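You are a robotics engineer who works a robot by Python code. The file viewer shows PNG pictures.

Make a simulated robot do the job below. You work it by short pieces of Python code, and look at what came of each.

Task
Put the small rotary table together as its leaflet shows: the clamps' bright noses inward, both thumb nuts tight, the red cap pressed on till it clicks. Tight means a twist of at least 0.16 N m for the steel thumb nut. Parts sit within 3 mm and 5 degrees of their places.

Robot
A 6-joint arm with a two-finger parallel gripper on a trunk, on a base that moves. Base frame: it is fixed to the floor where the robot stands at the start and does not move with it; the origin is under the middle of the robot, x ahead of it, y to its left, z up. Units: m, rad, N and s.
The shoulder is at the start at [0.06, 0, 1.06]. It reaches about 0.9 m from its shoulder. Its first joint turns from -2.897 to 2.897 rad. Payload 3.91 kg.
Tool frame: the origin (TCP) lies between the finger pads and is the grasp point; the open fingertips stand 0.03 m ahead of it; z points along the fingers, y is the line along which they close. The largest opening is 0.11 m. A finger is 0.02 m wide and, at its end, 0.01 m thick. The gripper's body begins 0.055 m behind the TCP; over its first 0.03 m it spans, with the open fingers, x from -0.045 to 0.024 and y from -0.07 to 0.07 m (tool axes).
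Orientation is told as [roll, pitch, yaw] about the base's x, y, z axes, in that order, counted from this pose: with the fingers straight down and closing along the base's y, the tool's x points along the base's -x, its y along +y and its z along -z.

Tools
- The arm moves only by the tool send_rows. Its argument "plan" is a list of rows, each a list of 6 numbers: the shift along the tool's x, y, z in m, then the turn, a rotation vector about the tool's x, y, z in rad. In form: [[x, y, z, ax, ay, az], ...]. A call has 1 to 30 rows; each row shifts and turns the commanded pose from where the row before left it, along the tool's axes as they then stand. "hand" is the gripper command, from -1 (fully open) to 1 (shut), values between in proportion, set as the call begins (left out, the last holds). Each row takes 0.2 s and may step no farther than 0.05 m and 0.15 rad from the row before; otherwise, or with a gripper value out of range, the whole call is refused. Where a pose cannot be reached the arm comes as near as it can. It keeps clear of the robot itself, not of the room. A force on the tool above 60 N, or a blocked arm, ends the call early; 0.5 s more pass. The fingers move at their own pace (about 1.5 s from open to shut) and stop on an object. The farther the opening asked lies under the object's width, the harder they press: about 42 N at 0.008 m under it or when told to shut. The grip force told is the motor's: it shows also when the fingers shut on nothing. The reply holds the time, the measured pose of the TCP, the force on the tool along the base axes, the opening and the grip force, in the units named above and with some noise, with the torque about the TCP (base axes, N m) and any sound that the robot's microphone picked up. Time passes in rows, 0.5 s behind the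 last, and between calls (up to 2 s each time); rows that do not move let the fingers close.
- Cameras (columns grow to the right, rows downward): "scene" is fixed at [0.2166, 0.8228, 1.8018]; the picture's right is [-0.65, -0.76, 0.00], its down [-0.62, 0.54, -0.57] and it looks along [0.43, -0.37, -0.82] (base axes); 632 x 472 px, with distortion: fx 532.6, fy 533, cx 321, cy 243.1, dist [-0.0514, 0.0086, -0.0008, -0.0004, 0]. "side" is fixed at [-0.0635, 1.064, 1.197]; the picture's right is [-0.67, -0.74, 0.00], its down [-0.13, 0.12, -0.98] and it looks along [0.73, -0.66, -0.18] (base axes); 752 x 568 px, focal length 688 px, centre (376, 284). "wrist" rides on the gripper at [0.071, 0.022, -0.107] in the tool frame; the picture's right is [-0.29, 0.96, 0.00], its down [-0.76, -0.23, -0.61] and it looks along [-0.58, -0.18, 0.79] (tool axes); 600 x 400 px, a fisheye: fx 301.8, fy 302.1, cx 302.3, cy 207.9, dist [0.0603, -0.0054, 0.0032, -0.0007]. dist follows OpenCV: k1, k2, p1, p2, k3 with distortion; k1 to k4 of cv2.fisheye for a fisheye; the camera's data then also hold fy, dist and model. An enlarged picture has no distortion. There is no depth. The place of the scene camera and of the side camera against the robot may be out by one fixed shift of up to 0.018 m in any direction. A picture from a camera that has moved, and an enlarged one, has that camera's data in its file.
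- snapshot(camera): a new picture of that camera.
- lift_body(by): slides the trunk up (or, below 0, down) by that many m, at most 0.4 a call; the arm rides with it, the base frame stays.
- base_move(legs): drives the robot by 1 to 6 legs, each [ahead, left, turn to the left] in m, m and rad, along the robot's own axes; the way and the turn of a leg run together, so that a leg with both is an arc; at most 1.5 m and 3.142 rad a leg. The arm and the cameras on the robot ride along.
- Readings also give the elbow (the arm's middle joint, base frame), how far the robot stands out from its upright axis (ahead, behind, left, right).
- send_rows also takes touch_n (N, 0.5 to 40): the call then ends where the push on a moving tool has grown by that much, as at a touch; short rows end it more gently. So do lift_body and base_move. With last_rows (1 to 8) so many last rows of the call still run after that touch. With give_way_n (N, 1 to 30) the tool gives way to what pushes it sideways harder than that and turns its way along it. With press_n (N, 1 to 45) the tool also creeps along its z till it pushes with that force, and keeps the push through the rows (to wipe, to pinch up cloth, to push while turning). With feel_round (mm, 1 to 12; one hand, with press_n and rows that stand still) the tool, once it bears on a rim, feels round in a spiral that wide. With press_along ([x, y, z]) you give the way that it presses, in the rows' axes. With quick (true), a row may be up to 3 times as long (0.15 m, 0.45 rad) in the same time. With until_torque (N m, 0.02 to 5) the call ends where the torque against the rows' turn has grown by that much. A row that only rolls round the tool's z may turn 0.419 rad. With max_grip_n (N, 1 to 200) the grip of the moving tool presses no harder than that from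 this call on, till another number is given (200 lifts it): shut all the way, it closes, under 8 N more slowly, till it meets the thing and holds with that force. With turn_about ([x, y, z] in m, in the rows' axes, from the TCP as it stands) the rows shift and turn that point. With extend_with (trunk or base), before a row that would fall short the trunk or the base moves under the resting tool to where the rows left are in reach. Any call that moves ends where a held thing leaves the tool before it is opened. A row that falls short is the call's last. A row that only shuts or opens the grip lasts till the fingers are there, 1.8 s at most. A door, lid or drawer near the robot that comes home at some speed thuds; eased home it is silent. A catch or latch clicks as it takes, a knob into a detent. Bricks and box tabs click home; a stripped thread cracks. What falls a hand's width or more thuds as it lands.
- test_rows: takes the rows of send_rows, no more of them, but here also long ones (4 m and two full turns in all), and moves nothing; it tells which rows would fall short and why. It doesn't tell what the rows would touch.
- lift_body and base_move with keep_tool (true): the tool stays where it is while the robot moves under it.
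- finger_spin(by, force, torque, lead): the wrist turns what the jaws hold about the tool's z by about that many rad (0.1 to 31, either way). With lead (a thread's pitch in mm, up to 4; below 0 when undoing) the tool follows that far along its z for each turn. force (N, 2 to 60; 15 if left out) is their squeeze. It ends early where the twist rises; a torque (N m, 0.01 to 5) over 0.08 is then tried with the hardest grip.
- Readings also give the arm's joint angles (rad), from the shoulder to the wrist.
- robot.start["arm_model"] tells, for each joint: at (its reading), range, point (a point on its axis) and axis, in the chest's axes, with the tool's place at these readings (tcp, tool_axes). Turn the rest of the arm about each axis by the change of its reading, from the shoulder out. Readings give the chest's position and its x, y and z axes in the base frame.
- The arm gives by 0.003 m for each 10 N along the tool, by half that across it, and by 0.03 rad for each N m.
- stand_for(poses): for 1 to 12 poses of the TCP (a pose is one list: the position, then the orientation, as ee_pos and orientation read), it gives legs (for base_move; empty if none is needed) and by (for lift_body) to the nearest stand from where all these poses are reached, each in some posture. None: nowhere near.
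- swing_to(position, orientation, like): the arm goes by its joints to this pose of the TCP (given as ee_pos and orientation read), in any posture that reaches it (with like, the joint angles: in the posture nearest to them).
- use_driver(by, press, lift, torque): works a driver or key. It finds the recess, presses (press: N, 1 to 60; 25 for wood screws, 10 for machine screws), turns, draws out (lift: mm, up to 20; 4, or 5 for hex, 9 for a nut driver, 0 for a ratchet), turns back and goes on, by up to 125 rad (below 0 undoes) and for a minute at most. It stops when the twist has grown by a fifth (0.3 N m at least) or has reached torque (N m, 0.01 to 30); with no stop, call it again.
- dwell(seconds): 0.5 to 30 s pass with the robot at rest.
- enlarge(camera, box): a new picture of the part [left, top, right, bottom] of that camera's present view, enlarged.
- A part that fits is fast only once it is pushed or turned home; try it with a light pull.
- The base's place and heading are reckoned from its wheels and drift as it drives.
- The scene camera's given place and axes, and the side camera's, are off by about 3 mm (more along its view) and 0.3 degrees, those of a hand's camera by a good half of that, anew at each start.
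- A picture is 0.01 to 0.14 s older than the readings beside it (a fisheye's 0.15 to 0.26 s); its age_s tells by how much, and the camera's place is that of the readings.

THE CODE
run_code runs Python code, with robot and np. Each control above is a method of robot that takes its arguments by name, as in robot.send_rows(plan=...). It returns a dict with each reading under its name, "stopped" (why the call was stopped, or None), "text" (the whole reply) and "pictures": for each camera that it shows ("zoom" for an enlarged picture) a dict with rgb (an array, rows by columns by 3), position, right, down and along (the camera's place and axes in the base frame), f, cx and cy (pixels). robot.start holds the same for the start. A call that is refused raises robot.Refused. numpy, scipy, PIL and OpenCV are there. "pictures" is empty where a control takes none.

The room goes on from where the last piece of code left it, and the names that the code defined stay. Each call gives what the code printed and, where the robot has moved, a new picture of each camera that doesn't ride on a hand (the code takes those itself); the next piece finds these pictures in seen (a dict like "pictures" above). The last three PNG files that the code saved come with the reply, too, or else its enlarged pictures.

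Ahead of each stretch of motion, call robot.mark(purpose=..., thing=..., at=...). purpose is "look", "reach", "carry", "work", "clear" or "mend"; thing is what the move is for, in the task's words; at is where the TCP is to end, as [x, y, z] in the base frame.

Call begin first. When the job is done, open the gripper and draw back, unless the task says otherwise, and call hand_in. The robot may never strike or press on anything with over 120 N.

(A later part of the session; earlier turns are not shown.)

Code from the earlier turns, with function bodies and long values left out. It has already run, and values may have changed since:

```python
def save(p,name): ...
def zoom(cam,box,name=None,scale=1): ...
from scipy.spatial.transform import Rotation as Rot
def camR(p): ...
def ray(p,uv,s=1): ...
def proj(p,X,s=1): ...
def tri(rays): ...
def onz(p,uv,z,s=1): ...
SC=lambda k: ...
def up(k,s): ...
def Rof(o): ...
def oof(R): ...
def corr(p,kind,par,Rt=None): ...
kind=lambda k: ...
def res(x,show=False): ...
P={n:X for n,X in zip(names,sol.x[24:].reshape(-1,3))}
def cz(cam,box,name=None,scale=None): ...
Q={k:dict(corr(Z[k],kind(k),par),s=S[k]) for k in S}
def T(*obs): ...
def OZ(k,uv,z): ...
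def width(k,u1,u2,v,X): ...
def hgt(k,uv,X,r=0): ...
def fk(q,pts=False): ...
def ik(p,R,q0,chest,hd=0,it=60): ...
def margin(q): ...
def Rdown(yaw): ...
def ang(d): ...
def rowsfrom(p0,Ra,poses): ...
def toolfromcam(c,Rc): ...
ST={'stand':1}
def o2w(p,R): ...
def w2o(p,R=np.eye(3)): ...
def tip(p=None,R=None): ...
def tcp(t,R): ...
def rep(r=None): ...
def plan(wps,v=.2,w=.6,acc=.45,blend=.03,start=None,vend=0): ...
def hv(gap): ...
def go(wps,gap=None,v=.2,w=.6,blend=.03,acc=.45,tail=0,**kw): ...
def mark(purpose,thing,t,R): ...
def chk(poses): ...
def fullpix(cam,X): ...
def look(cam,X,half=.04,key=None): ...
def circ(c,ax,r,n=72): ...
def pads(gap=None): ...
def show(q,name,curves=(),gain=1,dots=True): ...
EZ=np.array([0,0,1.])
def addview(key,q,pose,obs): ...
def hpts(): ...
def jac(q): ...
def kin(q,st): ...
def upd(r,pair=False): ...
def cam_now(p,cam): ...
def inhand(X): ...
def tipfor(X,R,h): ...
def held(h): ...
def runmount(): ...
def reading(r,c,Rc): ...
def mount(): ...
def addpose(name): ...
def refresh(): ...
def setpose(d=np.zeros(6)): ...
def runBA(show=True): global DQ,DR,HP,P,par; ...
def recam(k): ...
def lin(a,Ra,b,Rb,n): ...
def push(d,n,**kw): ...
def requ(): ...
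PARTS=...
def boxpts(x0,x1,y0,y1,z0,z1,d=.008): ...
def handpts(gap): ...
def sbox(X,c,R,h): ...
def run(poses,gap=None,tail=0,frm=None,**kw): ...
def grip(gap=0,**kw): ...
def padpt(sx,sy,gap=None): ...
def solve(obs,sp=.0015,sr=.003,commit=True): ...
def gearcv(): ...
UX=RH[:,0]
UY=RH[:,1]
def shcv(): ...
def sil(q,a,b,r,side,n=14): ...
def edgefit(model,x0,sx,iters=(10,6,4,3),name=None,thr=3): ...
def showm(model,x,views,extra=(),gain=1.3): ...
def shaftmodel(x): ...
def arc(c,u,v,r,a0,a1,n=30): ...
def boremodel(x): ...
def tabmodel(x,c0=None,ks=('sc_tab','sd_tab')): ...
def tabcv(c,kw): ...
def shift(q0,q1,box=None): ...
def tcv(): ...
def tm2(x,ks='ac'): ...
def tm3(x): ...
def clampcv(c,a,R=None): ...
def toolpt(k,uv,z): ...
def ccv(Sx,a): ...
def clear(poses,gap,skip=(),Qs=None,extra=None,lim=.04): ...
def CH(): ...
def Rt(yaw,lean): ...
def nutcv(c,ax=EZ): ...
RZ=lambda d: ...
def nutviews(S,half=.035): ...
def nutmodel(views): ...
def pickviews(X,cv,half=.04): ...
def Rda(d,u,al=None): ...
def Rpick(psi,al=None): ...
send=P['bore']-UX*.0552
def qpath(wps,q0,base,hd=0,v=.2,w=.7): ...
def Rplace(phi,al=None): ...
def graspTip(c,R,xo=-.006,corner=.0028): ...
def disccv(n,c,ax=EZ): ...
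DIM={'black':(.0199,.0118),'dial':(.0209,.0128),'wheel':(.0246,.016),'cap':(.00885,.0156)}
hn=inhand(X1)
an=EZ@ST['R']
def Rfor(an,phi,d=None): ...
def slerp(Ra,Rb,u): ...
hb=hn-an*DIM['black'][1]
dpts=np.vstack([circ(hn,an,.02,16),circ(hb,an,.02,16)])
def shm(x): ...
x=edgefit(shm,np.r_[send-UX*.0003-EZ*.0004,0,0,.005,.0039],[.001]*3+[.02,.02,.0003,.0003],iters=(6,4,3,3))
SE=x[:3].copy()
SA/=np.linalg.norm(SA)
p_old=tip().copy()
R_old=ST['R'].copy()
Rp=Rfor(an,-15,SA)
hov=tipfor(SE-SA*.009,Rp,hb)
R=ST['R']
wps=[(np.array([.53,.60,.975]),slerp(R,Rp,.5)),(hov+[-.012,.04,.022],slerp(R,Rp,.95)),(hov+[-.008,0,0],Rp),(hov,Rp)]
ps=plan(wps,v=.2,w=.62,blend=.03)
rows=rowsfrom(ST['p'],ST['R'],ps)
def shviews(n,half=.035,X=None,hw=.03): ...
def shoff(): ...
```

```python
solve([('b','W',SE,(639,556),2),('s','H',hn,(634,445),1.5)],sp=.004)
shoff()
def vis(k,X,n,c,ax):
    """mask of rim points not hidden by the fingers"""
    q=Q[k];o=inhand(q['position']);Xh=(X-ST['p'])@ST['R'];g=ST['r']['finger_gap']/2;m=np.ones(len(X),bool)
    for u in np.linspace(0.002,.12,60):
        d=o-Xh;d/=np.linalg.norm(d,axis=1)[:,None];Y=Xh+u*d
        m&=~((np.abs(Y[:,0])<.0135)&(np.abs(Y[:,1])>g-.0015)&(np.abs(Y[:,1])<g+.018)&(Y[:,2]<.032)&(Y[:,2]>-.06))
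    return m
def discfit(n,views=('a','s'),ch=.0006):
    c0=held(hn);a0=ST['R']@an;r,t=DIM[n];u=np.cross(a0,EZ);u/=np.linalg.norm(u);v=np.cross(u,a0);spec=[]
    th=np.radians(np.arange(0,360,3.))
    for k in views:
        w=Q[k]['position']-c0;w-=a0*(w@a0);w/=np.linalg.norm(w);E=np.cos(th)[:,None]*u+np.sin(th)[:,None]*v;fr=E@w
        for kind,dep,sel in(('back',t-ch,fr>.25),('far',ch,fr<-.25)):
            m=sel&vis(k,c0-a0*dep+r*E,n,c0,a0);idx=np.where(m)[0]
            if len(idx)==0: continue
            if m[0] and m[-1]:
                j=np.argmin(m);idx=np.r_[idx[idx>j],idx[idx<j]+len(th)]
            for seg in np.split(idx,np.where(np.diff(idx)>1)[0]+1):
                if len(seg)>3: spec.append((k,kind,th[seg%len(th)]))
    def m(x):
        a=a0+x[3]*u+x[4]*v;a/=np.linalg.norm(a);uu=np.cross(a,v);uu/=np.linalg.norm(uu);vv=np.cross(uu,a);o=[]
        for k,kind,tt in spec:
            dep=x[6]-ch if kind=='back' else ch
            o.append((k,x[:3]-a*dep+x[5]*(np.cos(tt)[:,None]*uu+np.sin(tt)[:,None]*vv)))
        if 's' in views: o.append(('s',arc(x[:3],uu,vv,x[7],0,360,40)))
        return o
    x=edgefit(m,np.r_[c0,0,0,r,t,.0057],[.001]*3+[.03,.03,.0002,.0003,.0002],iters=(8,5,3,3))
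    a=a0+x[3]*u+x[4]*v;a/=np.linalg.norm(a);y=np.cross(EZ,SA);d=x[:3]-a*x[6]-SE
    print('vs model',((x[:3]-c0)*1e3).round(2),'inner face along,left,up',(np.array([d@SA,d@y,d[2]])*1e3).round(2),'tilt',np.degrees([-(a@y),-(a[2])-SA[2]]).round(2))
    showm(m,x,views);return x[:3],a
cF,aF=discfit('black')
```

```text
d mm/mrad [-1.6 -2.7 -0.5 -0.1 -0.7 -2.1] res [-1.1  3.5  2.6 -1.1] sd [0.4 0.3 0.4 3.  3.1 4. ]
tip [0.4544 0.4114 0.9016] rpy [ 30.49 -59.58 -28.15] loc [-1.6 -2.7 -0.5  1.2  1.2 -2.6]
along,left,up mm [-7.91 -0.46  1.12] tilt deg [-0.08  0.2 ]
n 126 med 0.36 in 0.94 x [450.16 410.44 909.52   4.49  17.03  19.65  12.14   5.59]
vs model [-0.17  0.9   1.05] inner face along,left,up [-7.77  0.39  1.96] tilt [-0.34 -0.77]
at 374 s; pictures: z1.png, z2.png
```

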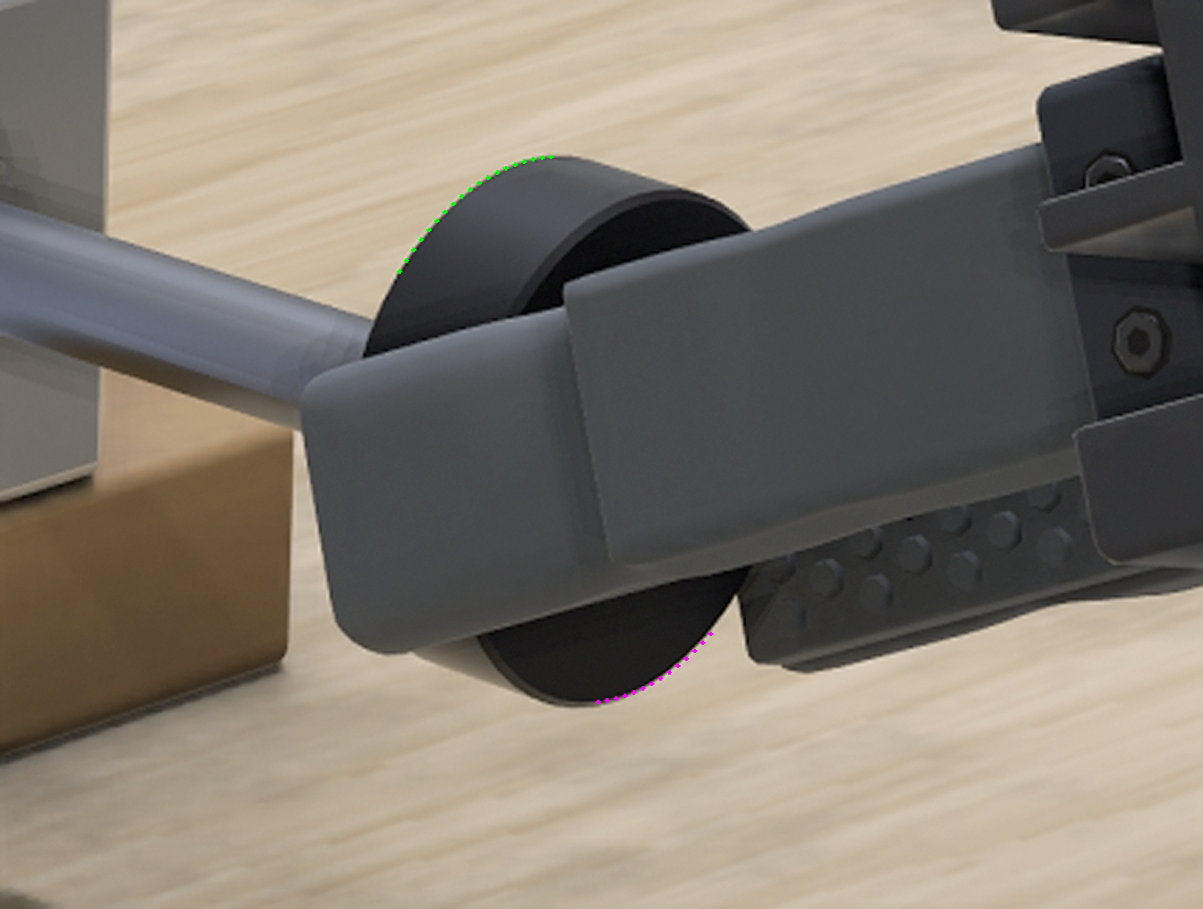

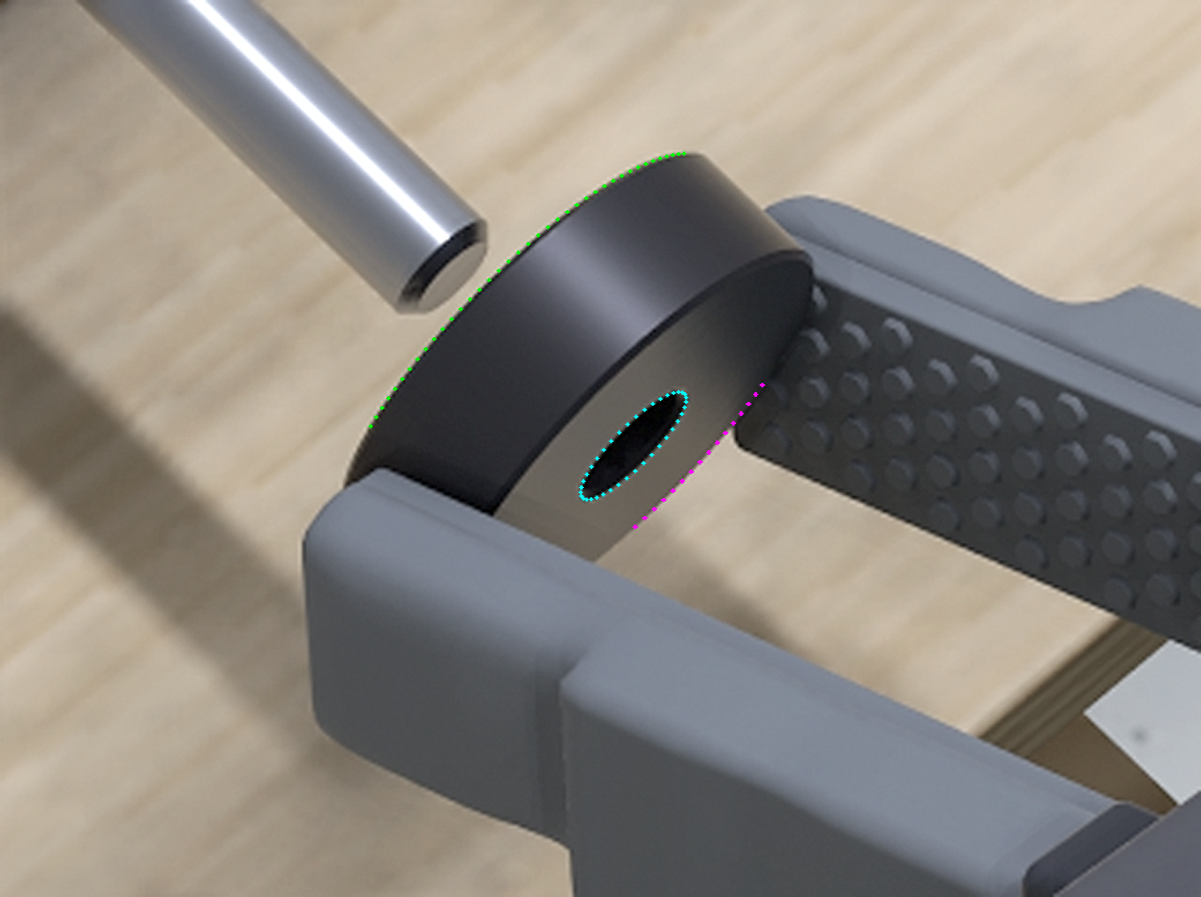

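```python
shviews('black');print([Q[k]['rawp'].get('age_s') for k in 'bas'])
```

```text
[0.244, 0.057, 0.084]
at 374 s; pictures: z1.png, z2.png, z3.png
```

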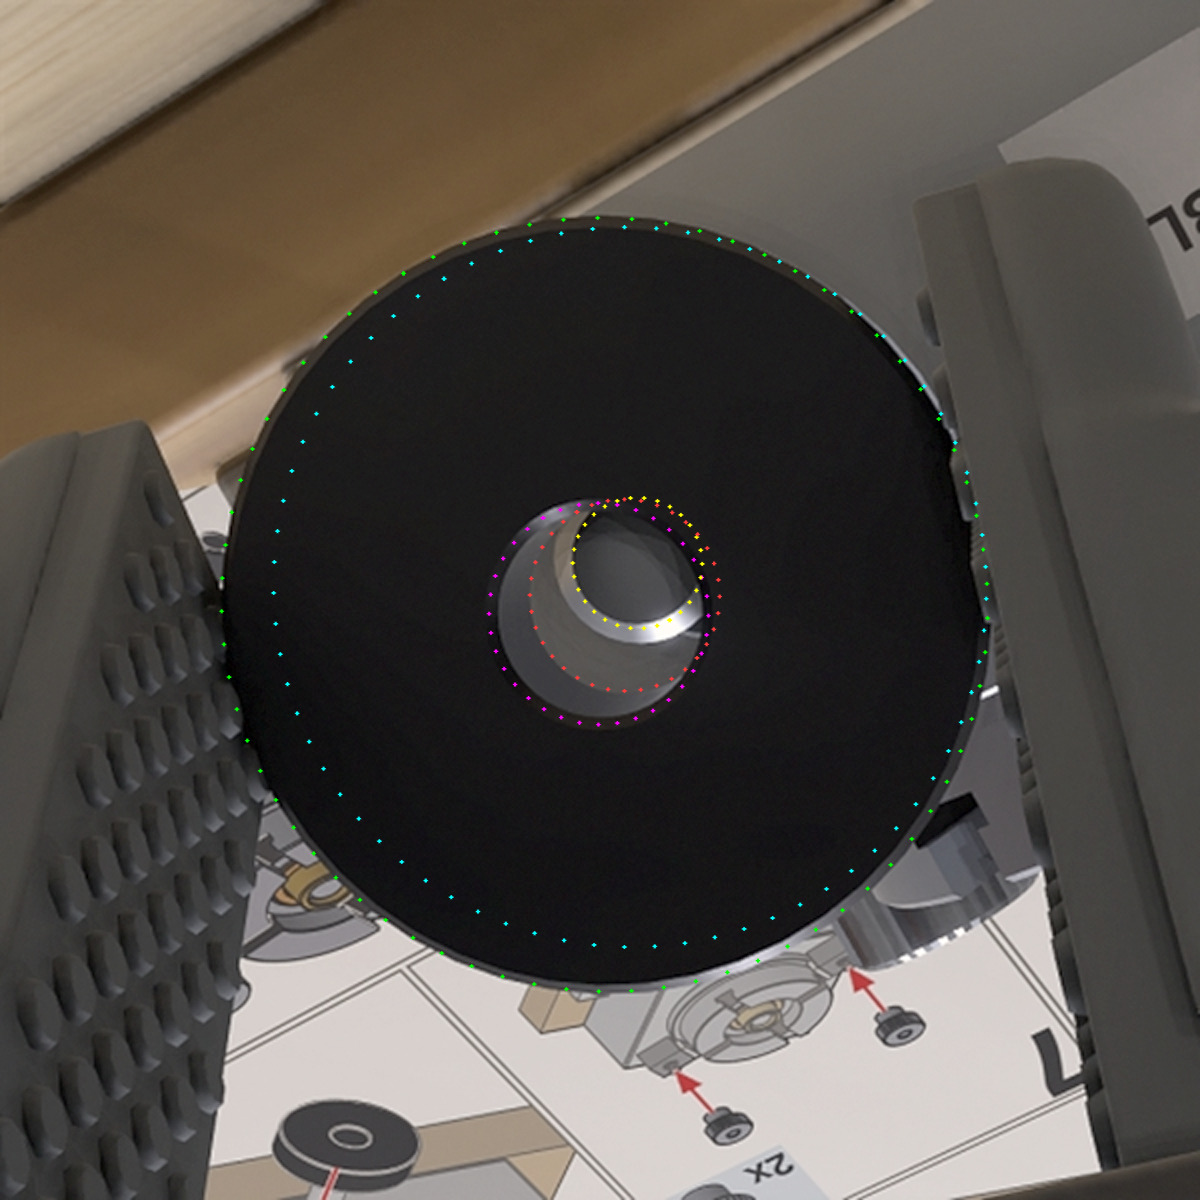

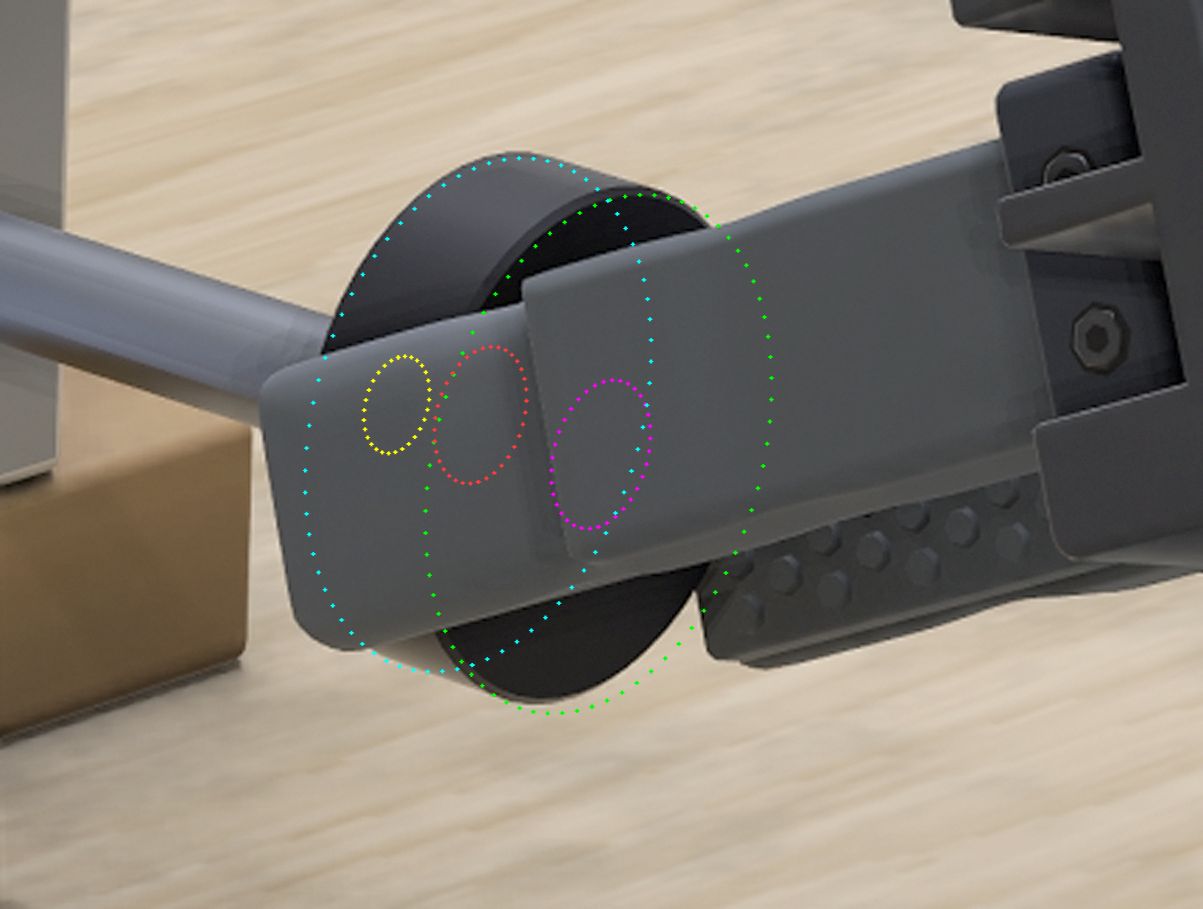

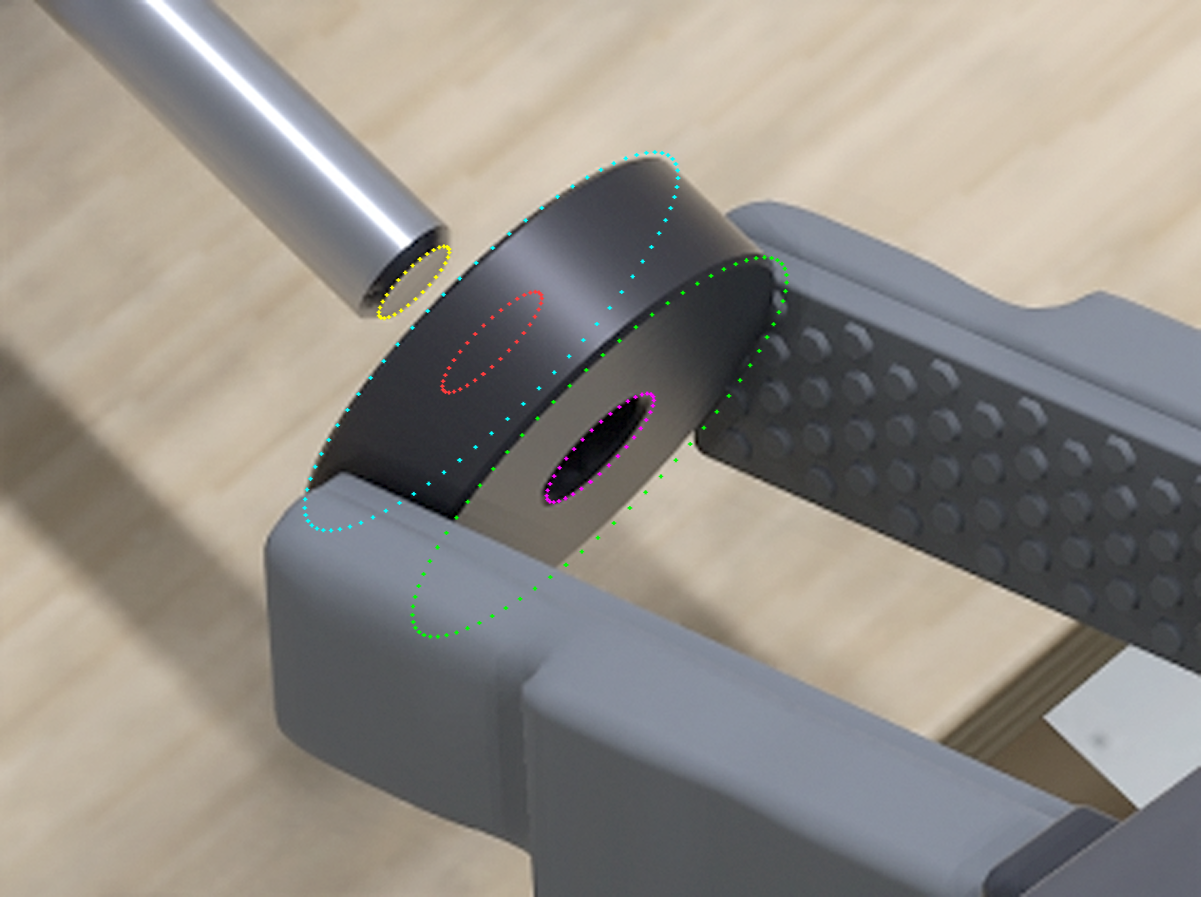

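```python
DIM['black']=(.01965,.012);hb=hn-an*.012
YS=np.cross(EZ,SA);YS/=np.linalg.norm(YS)
def slide(c,gap0,depth,R1=None,over=.003,step=.005,**kw):
    t=tip();R=ST['R'];R1=R if R1 is None else R1
    t1=tipfor(held(hb)+c+SA*(gap0-.003),R1,hb);n=int(np.ceil((depth+.003-.004)/step))
    ps=lin(t,R,t1,R1,2)+lin(t1,R1,t1+SA*(depth+.003-.004),R1,n)+lin(t1+SA*(depth-.001),R1,t1+SA*(depth+.003+over),R1,3)
    return run(ps,**kw)
slide(YS*.0002-EZ*.0017,.0078,.0529,touch_n=8)
shviews('black');shoff()
```

```text
miss mm [-51.4   1.7  -1.1] deg [-0.06 -0.23 -0.11]
tip [0.4667 0.4118 0.8987] (ee [0.4671 0.4115 0.8988] ) rpy [ 30.52 -59.66 -28.22] F [0.1, -2.2, 1.8] M [0.01, -0.02, -0.06] gap 0.0391 grip 41.9 stop stopped in row 5: the force on the tool changed by as much as was asked; the commanded pose now lies on the row's line, as far along as the tool got
  >> joints allow a turn about the tool's z of: [5.411, -0.349]
  >> stopped in row 5: the force on the tool changed by as much as was asked; the commanded pose now lies on the row's line, as far along as the tool got
along,left,up mm [ 4.57  0.19 -1.75] tilt deg [-0.12  0.28]
at 376 s; pictures: scene, side, z1.png, z2.png, z3.png
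```

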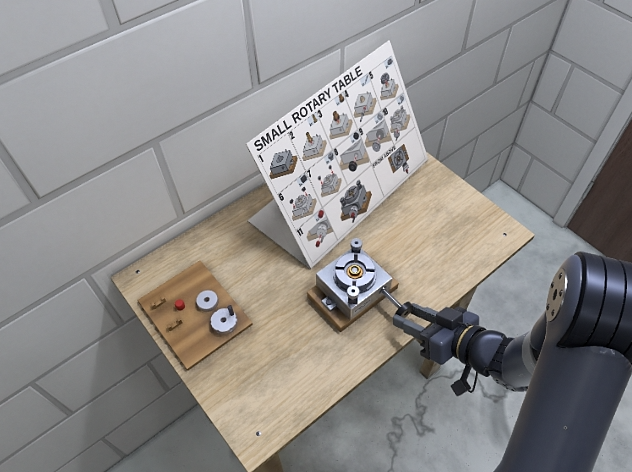

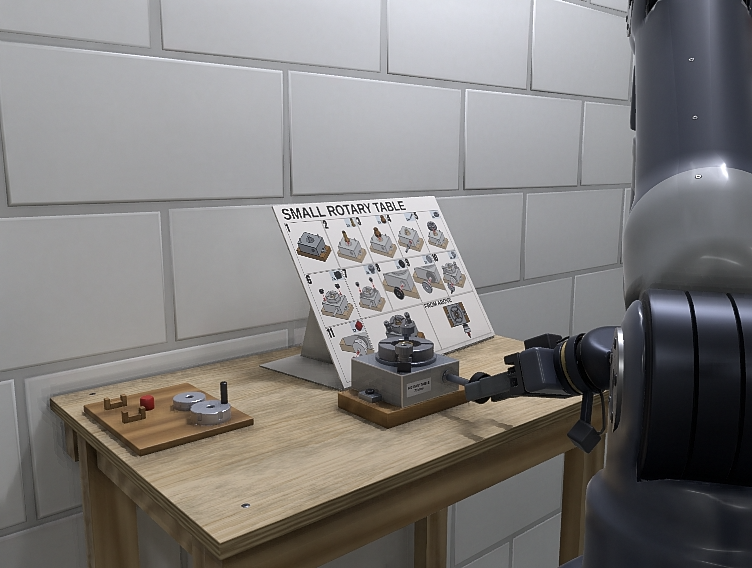

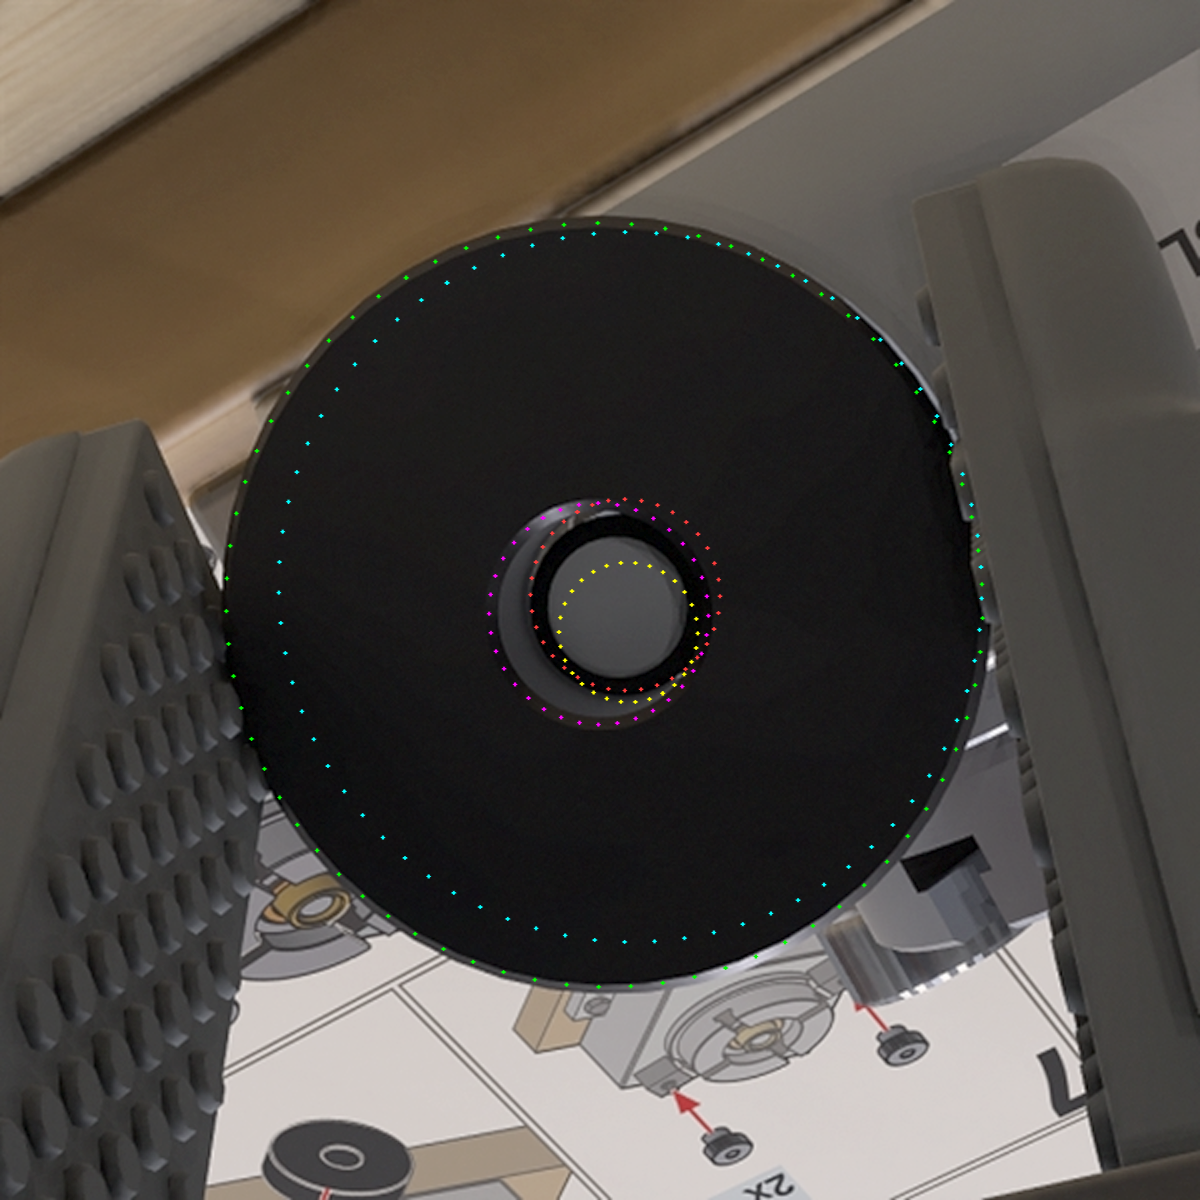

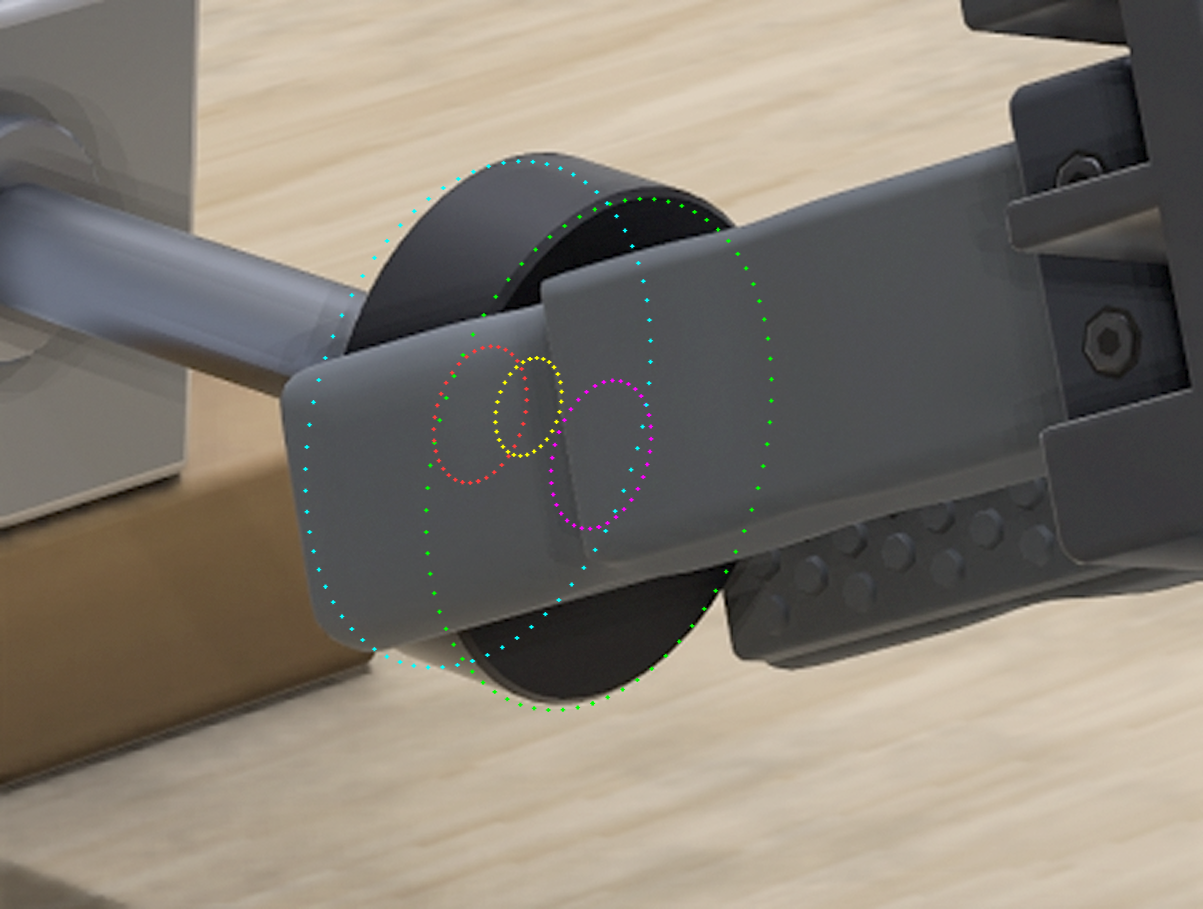

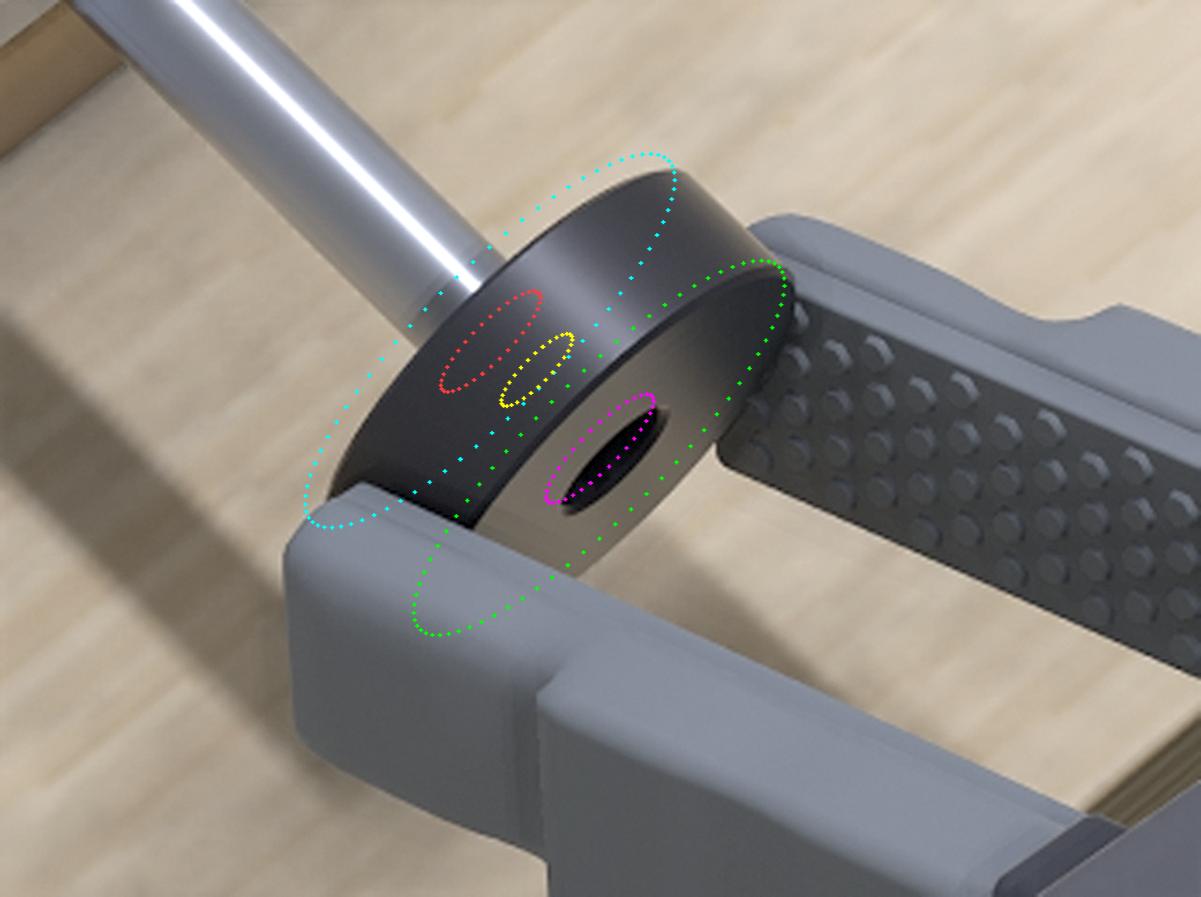

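```python
solve([('b','W',SE,(617,607),2),('s','H',hn,(615,461),1.5)],sp=.003);shoff()
rem=.0529-(held(hb)-SE)@SA;t=tip();R=ST['R'];c=-YS*.0003+EZ*.0005
ps=lin(t,R,t+c+SA*.004,R,1)+lin(t+c+SA*.004,R,t+c+SA*(rem-.003),R,9)+lin(t+c+SA*(rem-.003),R,t+c+SA*(rem+.004),R,3)
run(ps,touch_n=10,give_way_n=3)
shviews('black');shoff()
```

```text
d mm/mrad [-2.   0.3  1.3  0.  -0.3 -0.7] res [-0.8  1.4  1.5 -0.9] sd [0.2 0.2 0.2 3.  3.  3.1]
tip [0.4647 0.4121 0.9   ] rpy [ 30.54 -59.67 -28.27] loc [-3.1 -1.7  1.   1.2  2.7 -0.5]
along,left,up mm [ 2.61  0.45 -0.41] tilt deg [-0.16  0.3 ]
miss mm [-2.8  0.1  0.3] deg [ 0.07  0.28 -0.27]
tip [0.5162 0.4107 0.9007] (ee [0.5155 0.4103 0.901 ] ) rpy [ 30.5  -59.58 -28.33] F [-2.2, -2.1, 0.7] M [-0.01, 0.02, -0.05] gap 0.0391 grip 41.8 stop stopped in row 13: the force on the tool changed by as much as was asked; the commanded pose now lies on the row's line, as far along as the tool got
  >> joints allow a turn about the tool's z of: [5.411, -0.524]
  >> stopped in row 13: the force on the tool changed by as much as was asked; the commanded pose now lies on the row's line, as far along as the tool got
along,left,up mm [54.12  0.18  0.24] tilt deg [-0.26  0.21]
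at 379 s; pictures: scene, side, z1.png, z2.png, z3.png
```

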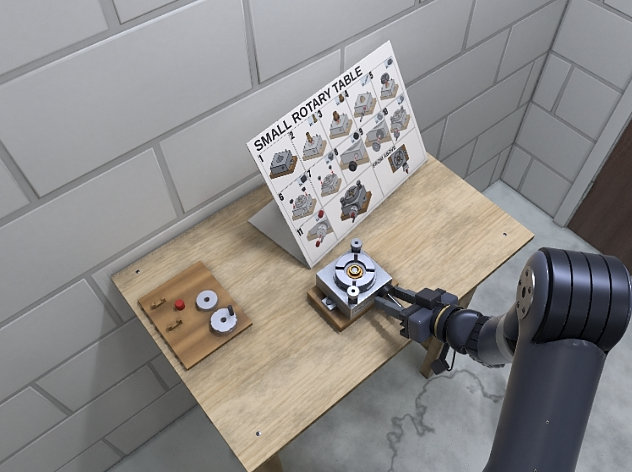

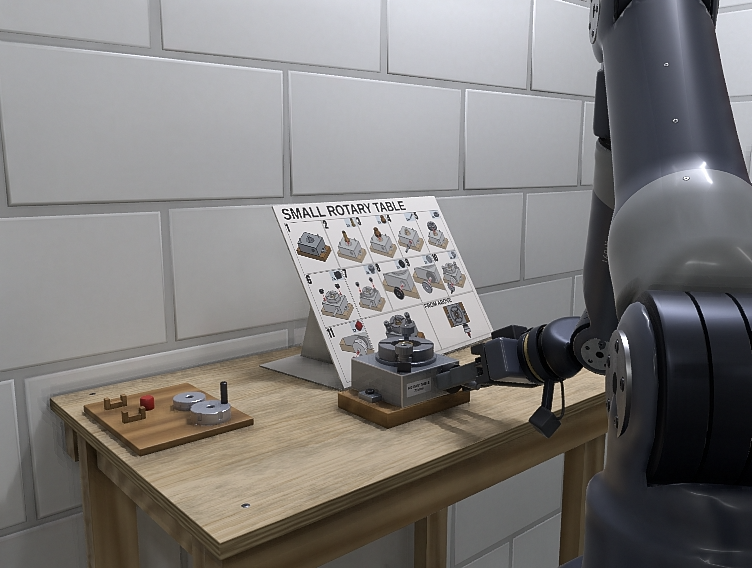

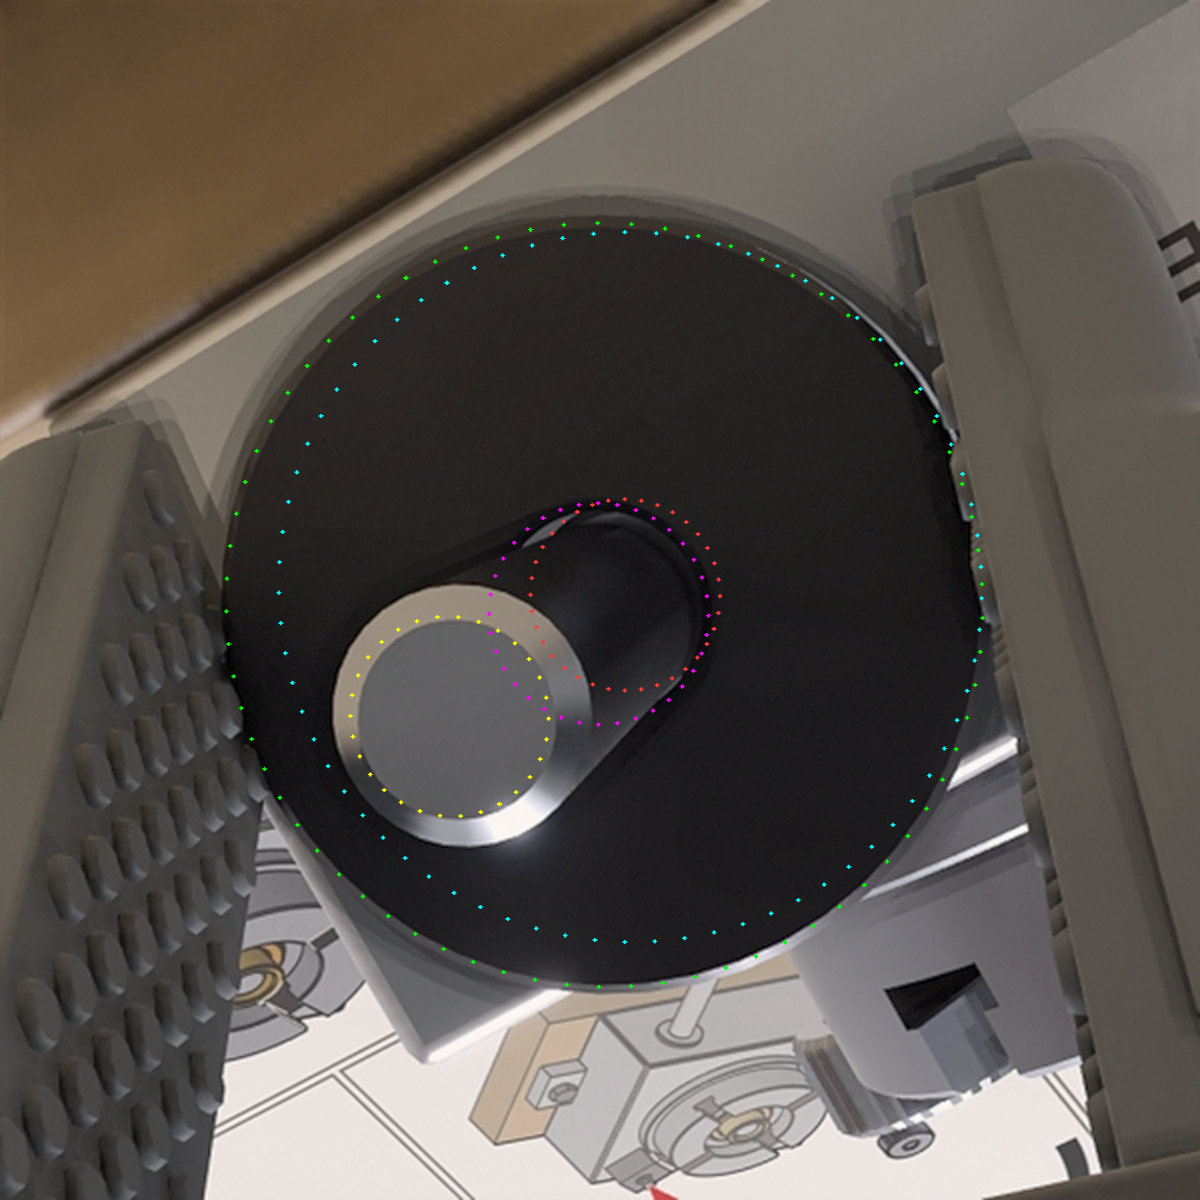

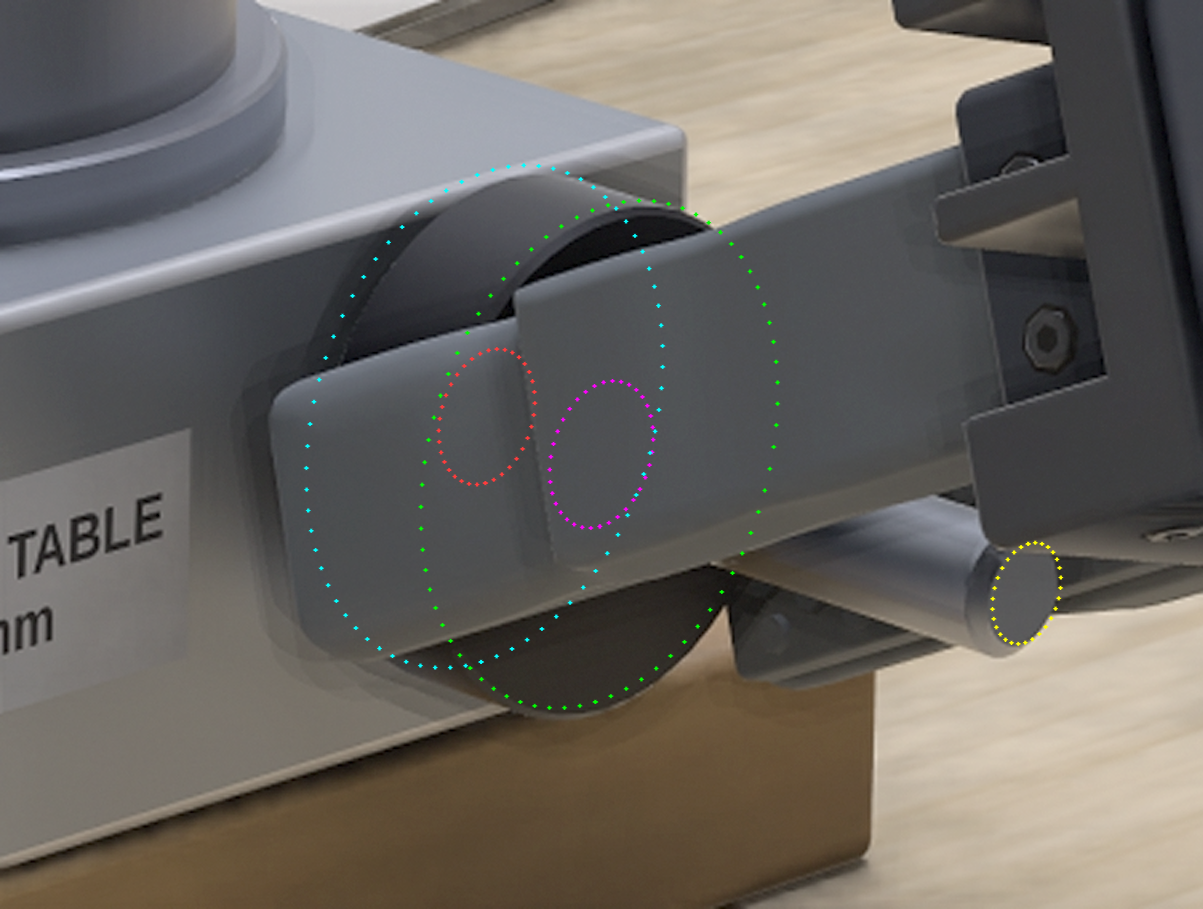

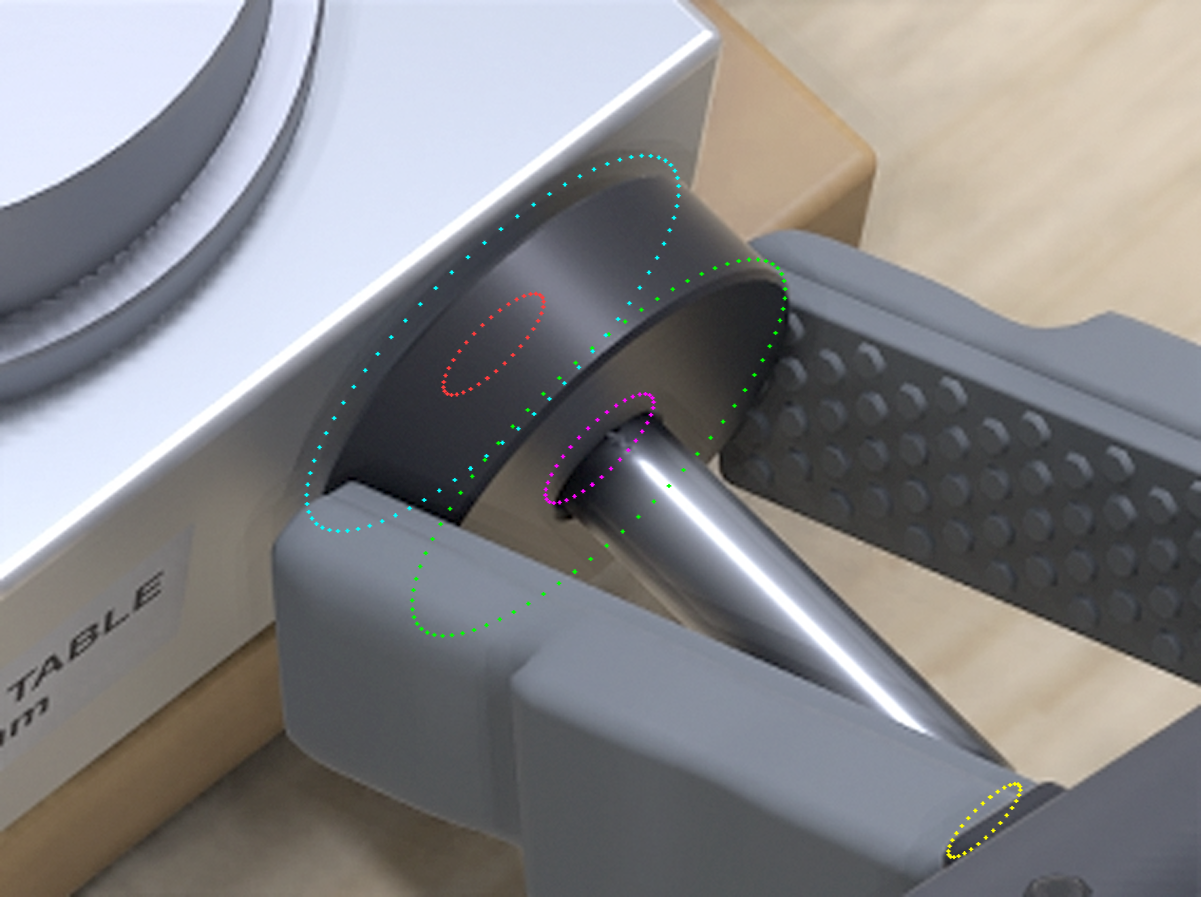

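```python
solve([('b','W',SE,(457,719),2),('s','H',hn,(611,464),1.5),('a','H',padpt(1,-1) if False else hn,(608,463),6)],sp=.003);shoff()
print('loc',ST['loc']*1e3)
for psi in (140,150,160,170):
    R=Rpick(psi);g=graspTip(P['dial'],R,-.005);print(psi,g);clear([(tcp(g,R),R)],.052)
def leave(tg,Rg,lift=.009,back=.028,up=.04,v=.2,w=.62):
    t0=tip();R=ST['R'];u=-R[:,0]-SA*(-R[:,0]@SA);u/=np.linalg.norm(u);pre=tg+[0,0,lift]
    wps=[(t0-R[:,2]*.018,R),(t0-SA*back+u*up,R),(np.array([.51,.53,.995]),slerp(R,Rg,.33)),(np.array([pre[0]-.04,pre[1]-.02,.965]),slerp(R,Rg,.9)),(pre+[-.003,0,.03],Rg),(pre,Rg)]
    return plan(wps,v=v,w=w,blend=.02)
Rg=Rpick(155);tg=graspTip(P['dial'],Rg,-.005)
ps=leave(tg,Rg);PARTS['shaft']=(SE+SA*.007+EZ*.005,.007);PARTS['shaft2']=(SE+SA*.022+EZ*.005,.006)
clear(ps,.052,lim=.05);print(len(ps));print(chk(ps)[:,:7].round(2))
```

```text
d mm/mrad [-1.5  0.1 -0.3  0.   0.3  0.6] res [-0.1  0.1 -0.  -0.1  1.1 -0.1] sd [0.1 0.1 0.1 3.  2.9 2.4]
tip [0.5147 0.4108 0.9004] rpy [ 30.48 -59.56 -28.28] loc [-3.9 -1.2  0.4 -0.4 -1.8  3.4]
along,left,up mm [52.62  0.32 -0.05] tilt deg [-0.22  0.19]
loc [-2.89   -0.8648  0.3336 -0.1431 -0.721   1.3688]
140 [0.7492 0.6697 0.877 ]
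rows 1 ik err 0.0 margin 0.94 max dq 0 q end [-0.13  1.06  0.    0.98 -0.47  0.83 -2.04]
{'tray': (3.7, 0), 'dial': (5.0, 0), 'cap': (7.7, 0), 'handle': (8.1, 0), 'wheel': (9.3, 0), 'bench': (12.6, 0), 'cr2': (24.2, 0)}
150 [0.7497 0.6704 0.877 ]
rows 1 ik err 0.0 margin 0.76 max dq 0 q end [-0.11  1.03  0.    1.04 -0.42  0.73 -2.25]
{'tray': (3.7, 0), 'dial': (5.0, 0), 'cap': (8.4, 0), 'handle': (10.9, 0), 'bench': (12.6, 0), 'wheel': (12.9, 0), 'cr2': (19.7, 0), 'cr3': (39.5, 0)}
160 [0.75   0.6711 0.877 ]
rows 1 ik err 0.0 margin 0.51 max dq 0 q end [-0.08  1.01  0.    1.08 -0.32  0.64 -2.49]
{'tray': (3.7, 0), 'dial': (5.0, 0), 'cap': (7.4, 0), 'bench': (12.6, 0), 'handle': (16.7, 0), 'wheel': (16.8, 0), 'cr2': (18.4, 0), 'cr3': (38.7, 0)}
170 [0.7502 0.6718 0.877 ]
rows 1 ik err 0.0 margin -3.23 max dq 0 q end [-0.05  1.    0.    1.11  6.1   0.58 -2.78]
{'tray': (3.7, 0), 'dial': (5.0, 0), 'cap': (6.0, 0), 'bench': (12.6, 0), 'cr2': (20.7, 0), 'wheel': (21.4, 0), 'handle': (21.8, 0)}
rows 29 ik err 0.0 margin 0.46 max dq 0.12 q end [-0.1   1.    0.    1.06 -0.37  0.7  -2.37]
{'dial': (5.1, 28), 'cap': (8.2, 28), 'tray': (12.7, 28), 'housing': (15.5, 0), 'shaft2': (16.7, 0), 'shaft': (17.0, 0), 'handle': (17.5, 28), 'wheel': (20.7, 28), 'bench': (21.6, 28), 'board': (23.9, 0), 'flange': (24.4, 0), 'cr2': (24.5, 28), 'nutN': (26.9, 7), 'table': (28.4, 0), 'clampN': (30.8, 0), 'cr3': (41.9, 28), 'cr0': (45.0, 28)}
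29
rows 29 ik err 0.0 margin 0.46 max dq 0.12 q end [-0.1   1.    0.    1.06 -0.37  0.7  -2.37]
[[ 0.91  0.83  0.    1.93  1.91  0.95 -2.44]
 [ 0.95  0.76  0.    1.95  1.84  0.95 -2.39]
 [ 0.95  0.69  0.    1.96  1.76  0.94 -2.38]
 [ 0.92  0.65  0.    1.97  1.71  0.92 -2.42]
 [ 0.89  0.62  0.    1.97  1.66  0.9  -2.46]
 [ 0.86  0.58  0.    1.97  1.6   0.88 -2.5 ]
 [ 0.82  0.54  0.    1.98  1.54  0.85 -2.52]
 [ 0.78  0.5   0.    1.97  1.48  0.83 -2.54]
 [ 0.73  0.46  0.    1.97  1.41  0.8  -2.55]
 [ 0.68  0.42  0.    1.96  1.34  0.77 -2.54]
 [ 0.62  0.41  0.    1.94  1.26  0.74 -2.54]
 [ 0.57  0.42  0.    1.89  1.18  0.71 -2.54]
 [ 0.51  0.44  0.    1.85  1.1   0.68 -2.53]
 [ 0.46  0.46  0.    1.8   1.    0.65 -2.51]
 [ 0.41  0.48  0.    1.75  0.9   0.63 -2.49]
 [ 0.36  0.5   0.    1.69  0.78  0.62 -2.46]
 [ 0.31  0.53  0.    1.64  0.67  0.62 -2.42]
 [ 0.26  0.55  0.    1.59  0.55  0.62 -2.39]
 [ 0.21  0.58  0.    1.53  0.43  0.62 -2.36]
 [ 0.17  0.61  0.    1.47  0.32  0.64 -2.34]
 [ 0.12  0.65  0.    1.42  0.21  0.66 -2.32]
 [ 0.08  0.68  0.    1.36  0.11  0.68 -2.32]
 [ 0.04  0.72  0.    1.3   0.01  0.71 -2.32]
 [ 0.01  0.76  0.    1.24 -0.08  0.74 -2.33]
 [-0.03  0.8   0.    1.18 -0.16  0.75 -2.35]
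 [-0.06  0.87  0.    1.13 -0.25  0.75 -2.37]
 [-0.09  0.94  0.    1.07 -0.33  0.74 -2.39]
 [-0.1   0.99  0.    1.06 -0.36  0.71 -2.38]
 [-0.1   1.    0.    1.06 -0.37  0.7  -2.37]]
at 379 s; pictures: none, as the robot has not moved
```

```python
LOCs=np.array([-.003,-.0013,.0004,0,0,0]);LOCt=np.array([-.0015,-.0007,0,0,0,0])
mark('clear','black disc',tip()-ST['R'][:,2]*.018,ST['R'])
grip(.052)
ps=leave(tg,Rg,lift=.010,v=.21,w=.68)
mark('reach','dial',tg,Rg)
ST['loc']=LOCt.copy()
run(ps,tail=3)
pickviews(P['dial'],disccv('dial',P['dial']),.045);print(inhand(P['dial']))
c=SE+SA*(.0529-.012);s=look('scene',c,.035,'s2');show(s,'z3.png',disccv('black',c,-SA)+[circ(SE,SA,.00378,30)],gain=1.4)
```

```text
miss mm [-0.2 -0.4 -0.1] deg [0.03 0.12 0.08]
tip [0.5146 0.4106 0.9003] (ee [0.5152 0.4105 0.9005] ) rpy [ 30.46 -59.52 -28.24] F [-0.1, -1.1, -0.1] M [0.0, 0.01, 0.01] gap 0.0521 grip 0.0 stop None
  >> mean force: [-0.53, 0.05, -0.46]
  >> joints allow a turn about the tool's z of: [5.411, -0.524]
miss mm [-0.2  1.1 -1.8] deg [ 0.07  0.19 -0.05]
tip [0.7496 0.6719 0.8852] (ee [0.7489 0.6722 0.8851] ) rpy [  0.01  26.88 154.98] F [0.4, 0.7, -0.1] M [0.03, 0.03, 0.01] gap 0.0521 grip 0.1 stop None
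  >> mean force: [-0.07, -0.26, -0.21]
  >> joints allow a turn about the tool's z of: [5.236, -0.524]
[-0.0046  0.0009  0.0307]
at 387 s; pictures: scene, side, z1.png, z2.png, z3.png
```

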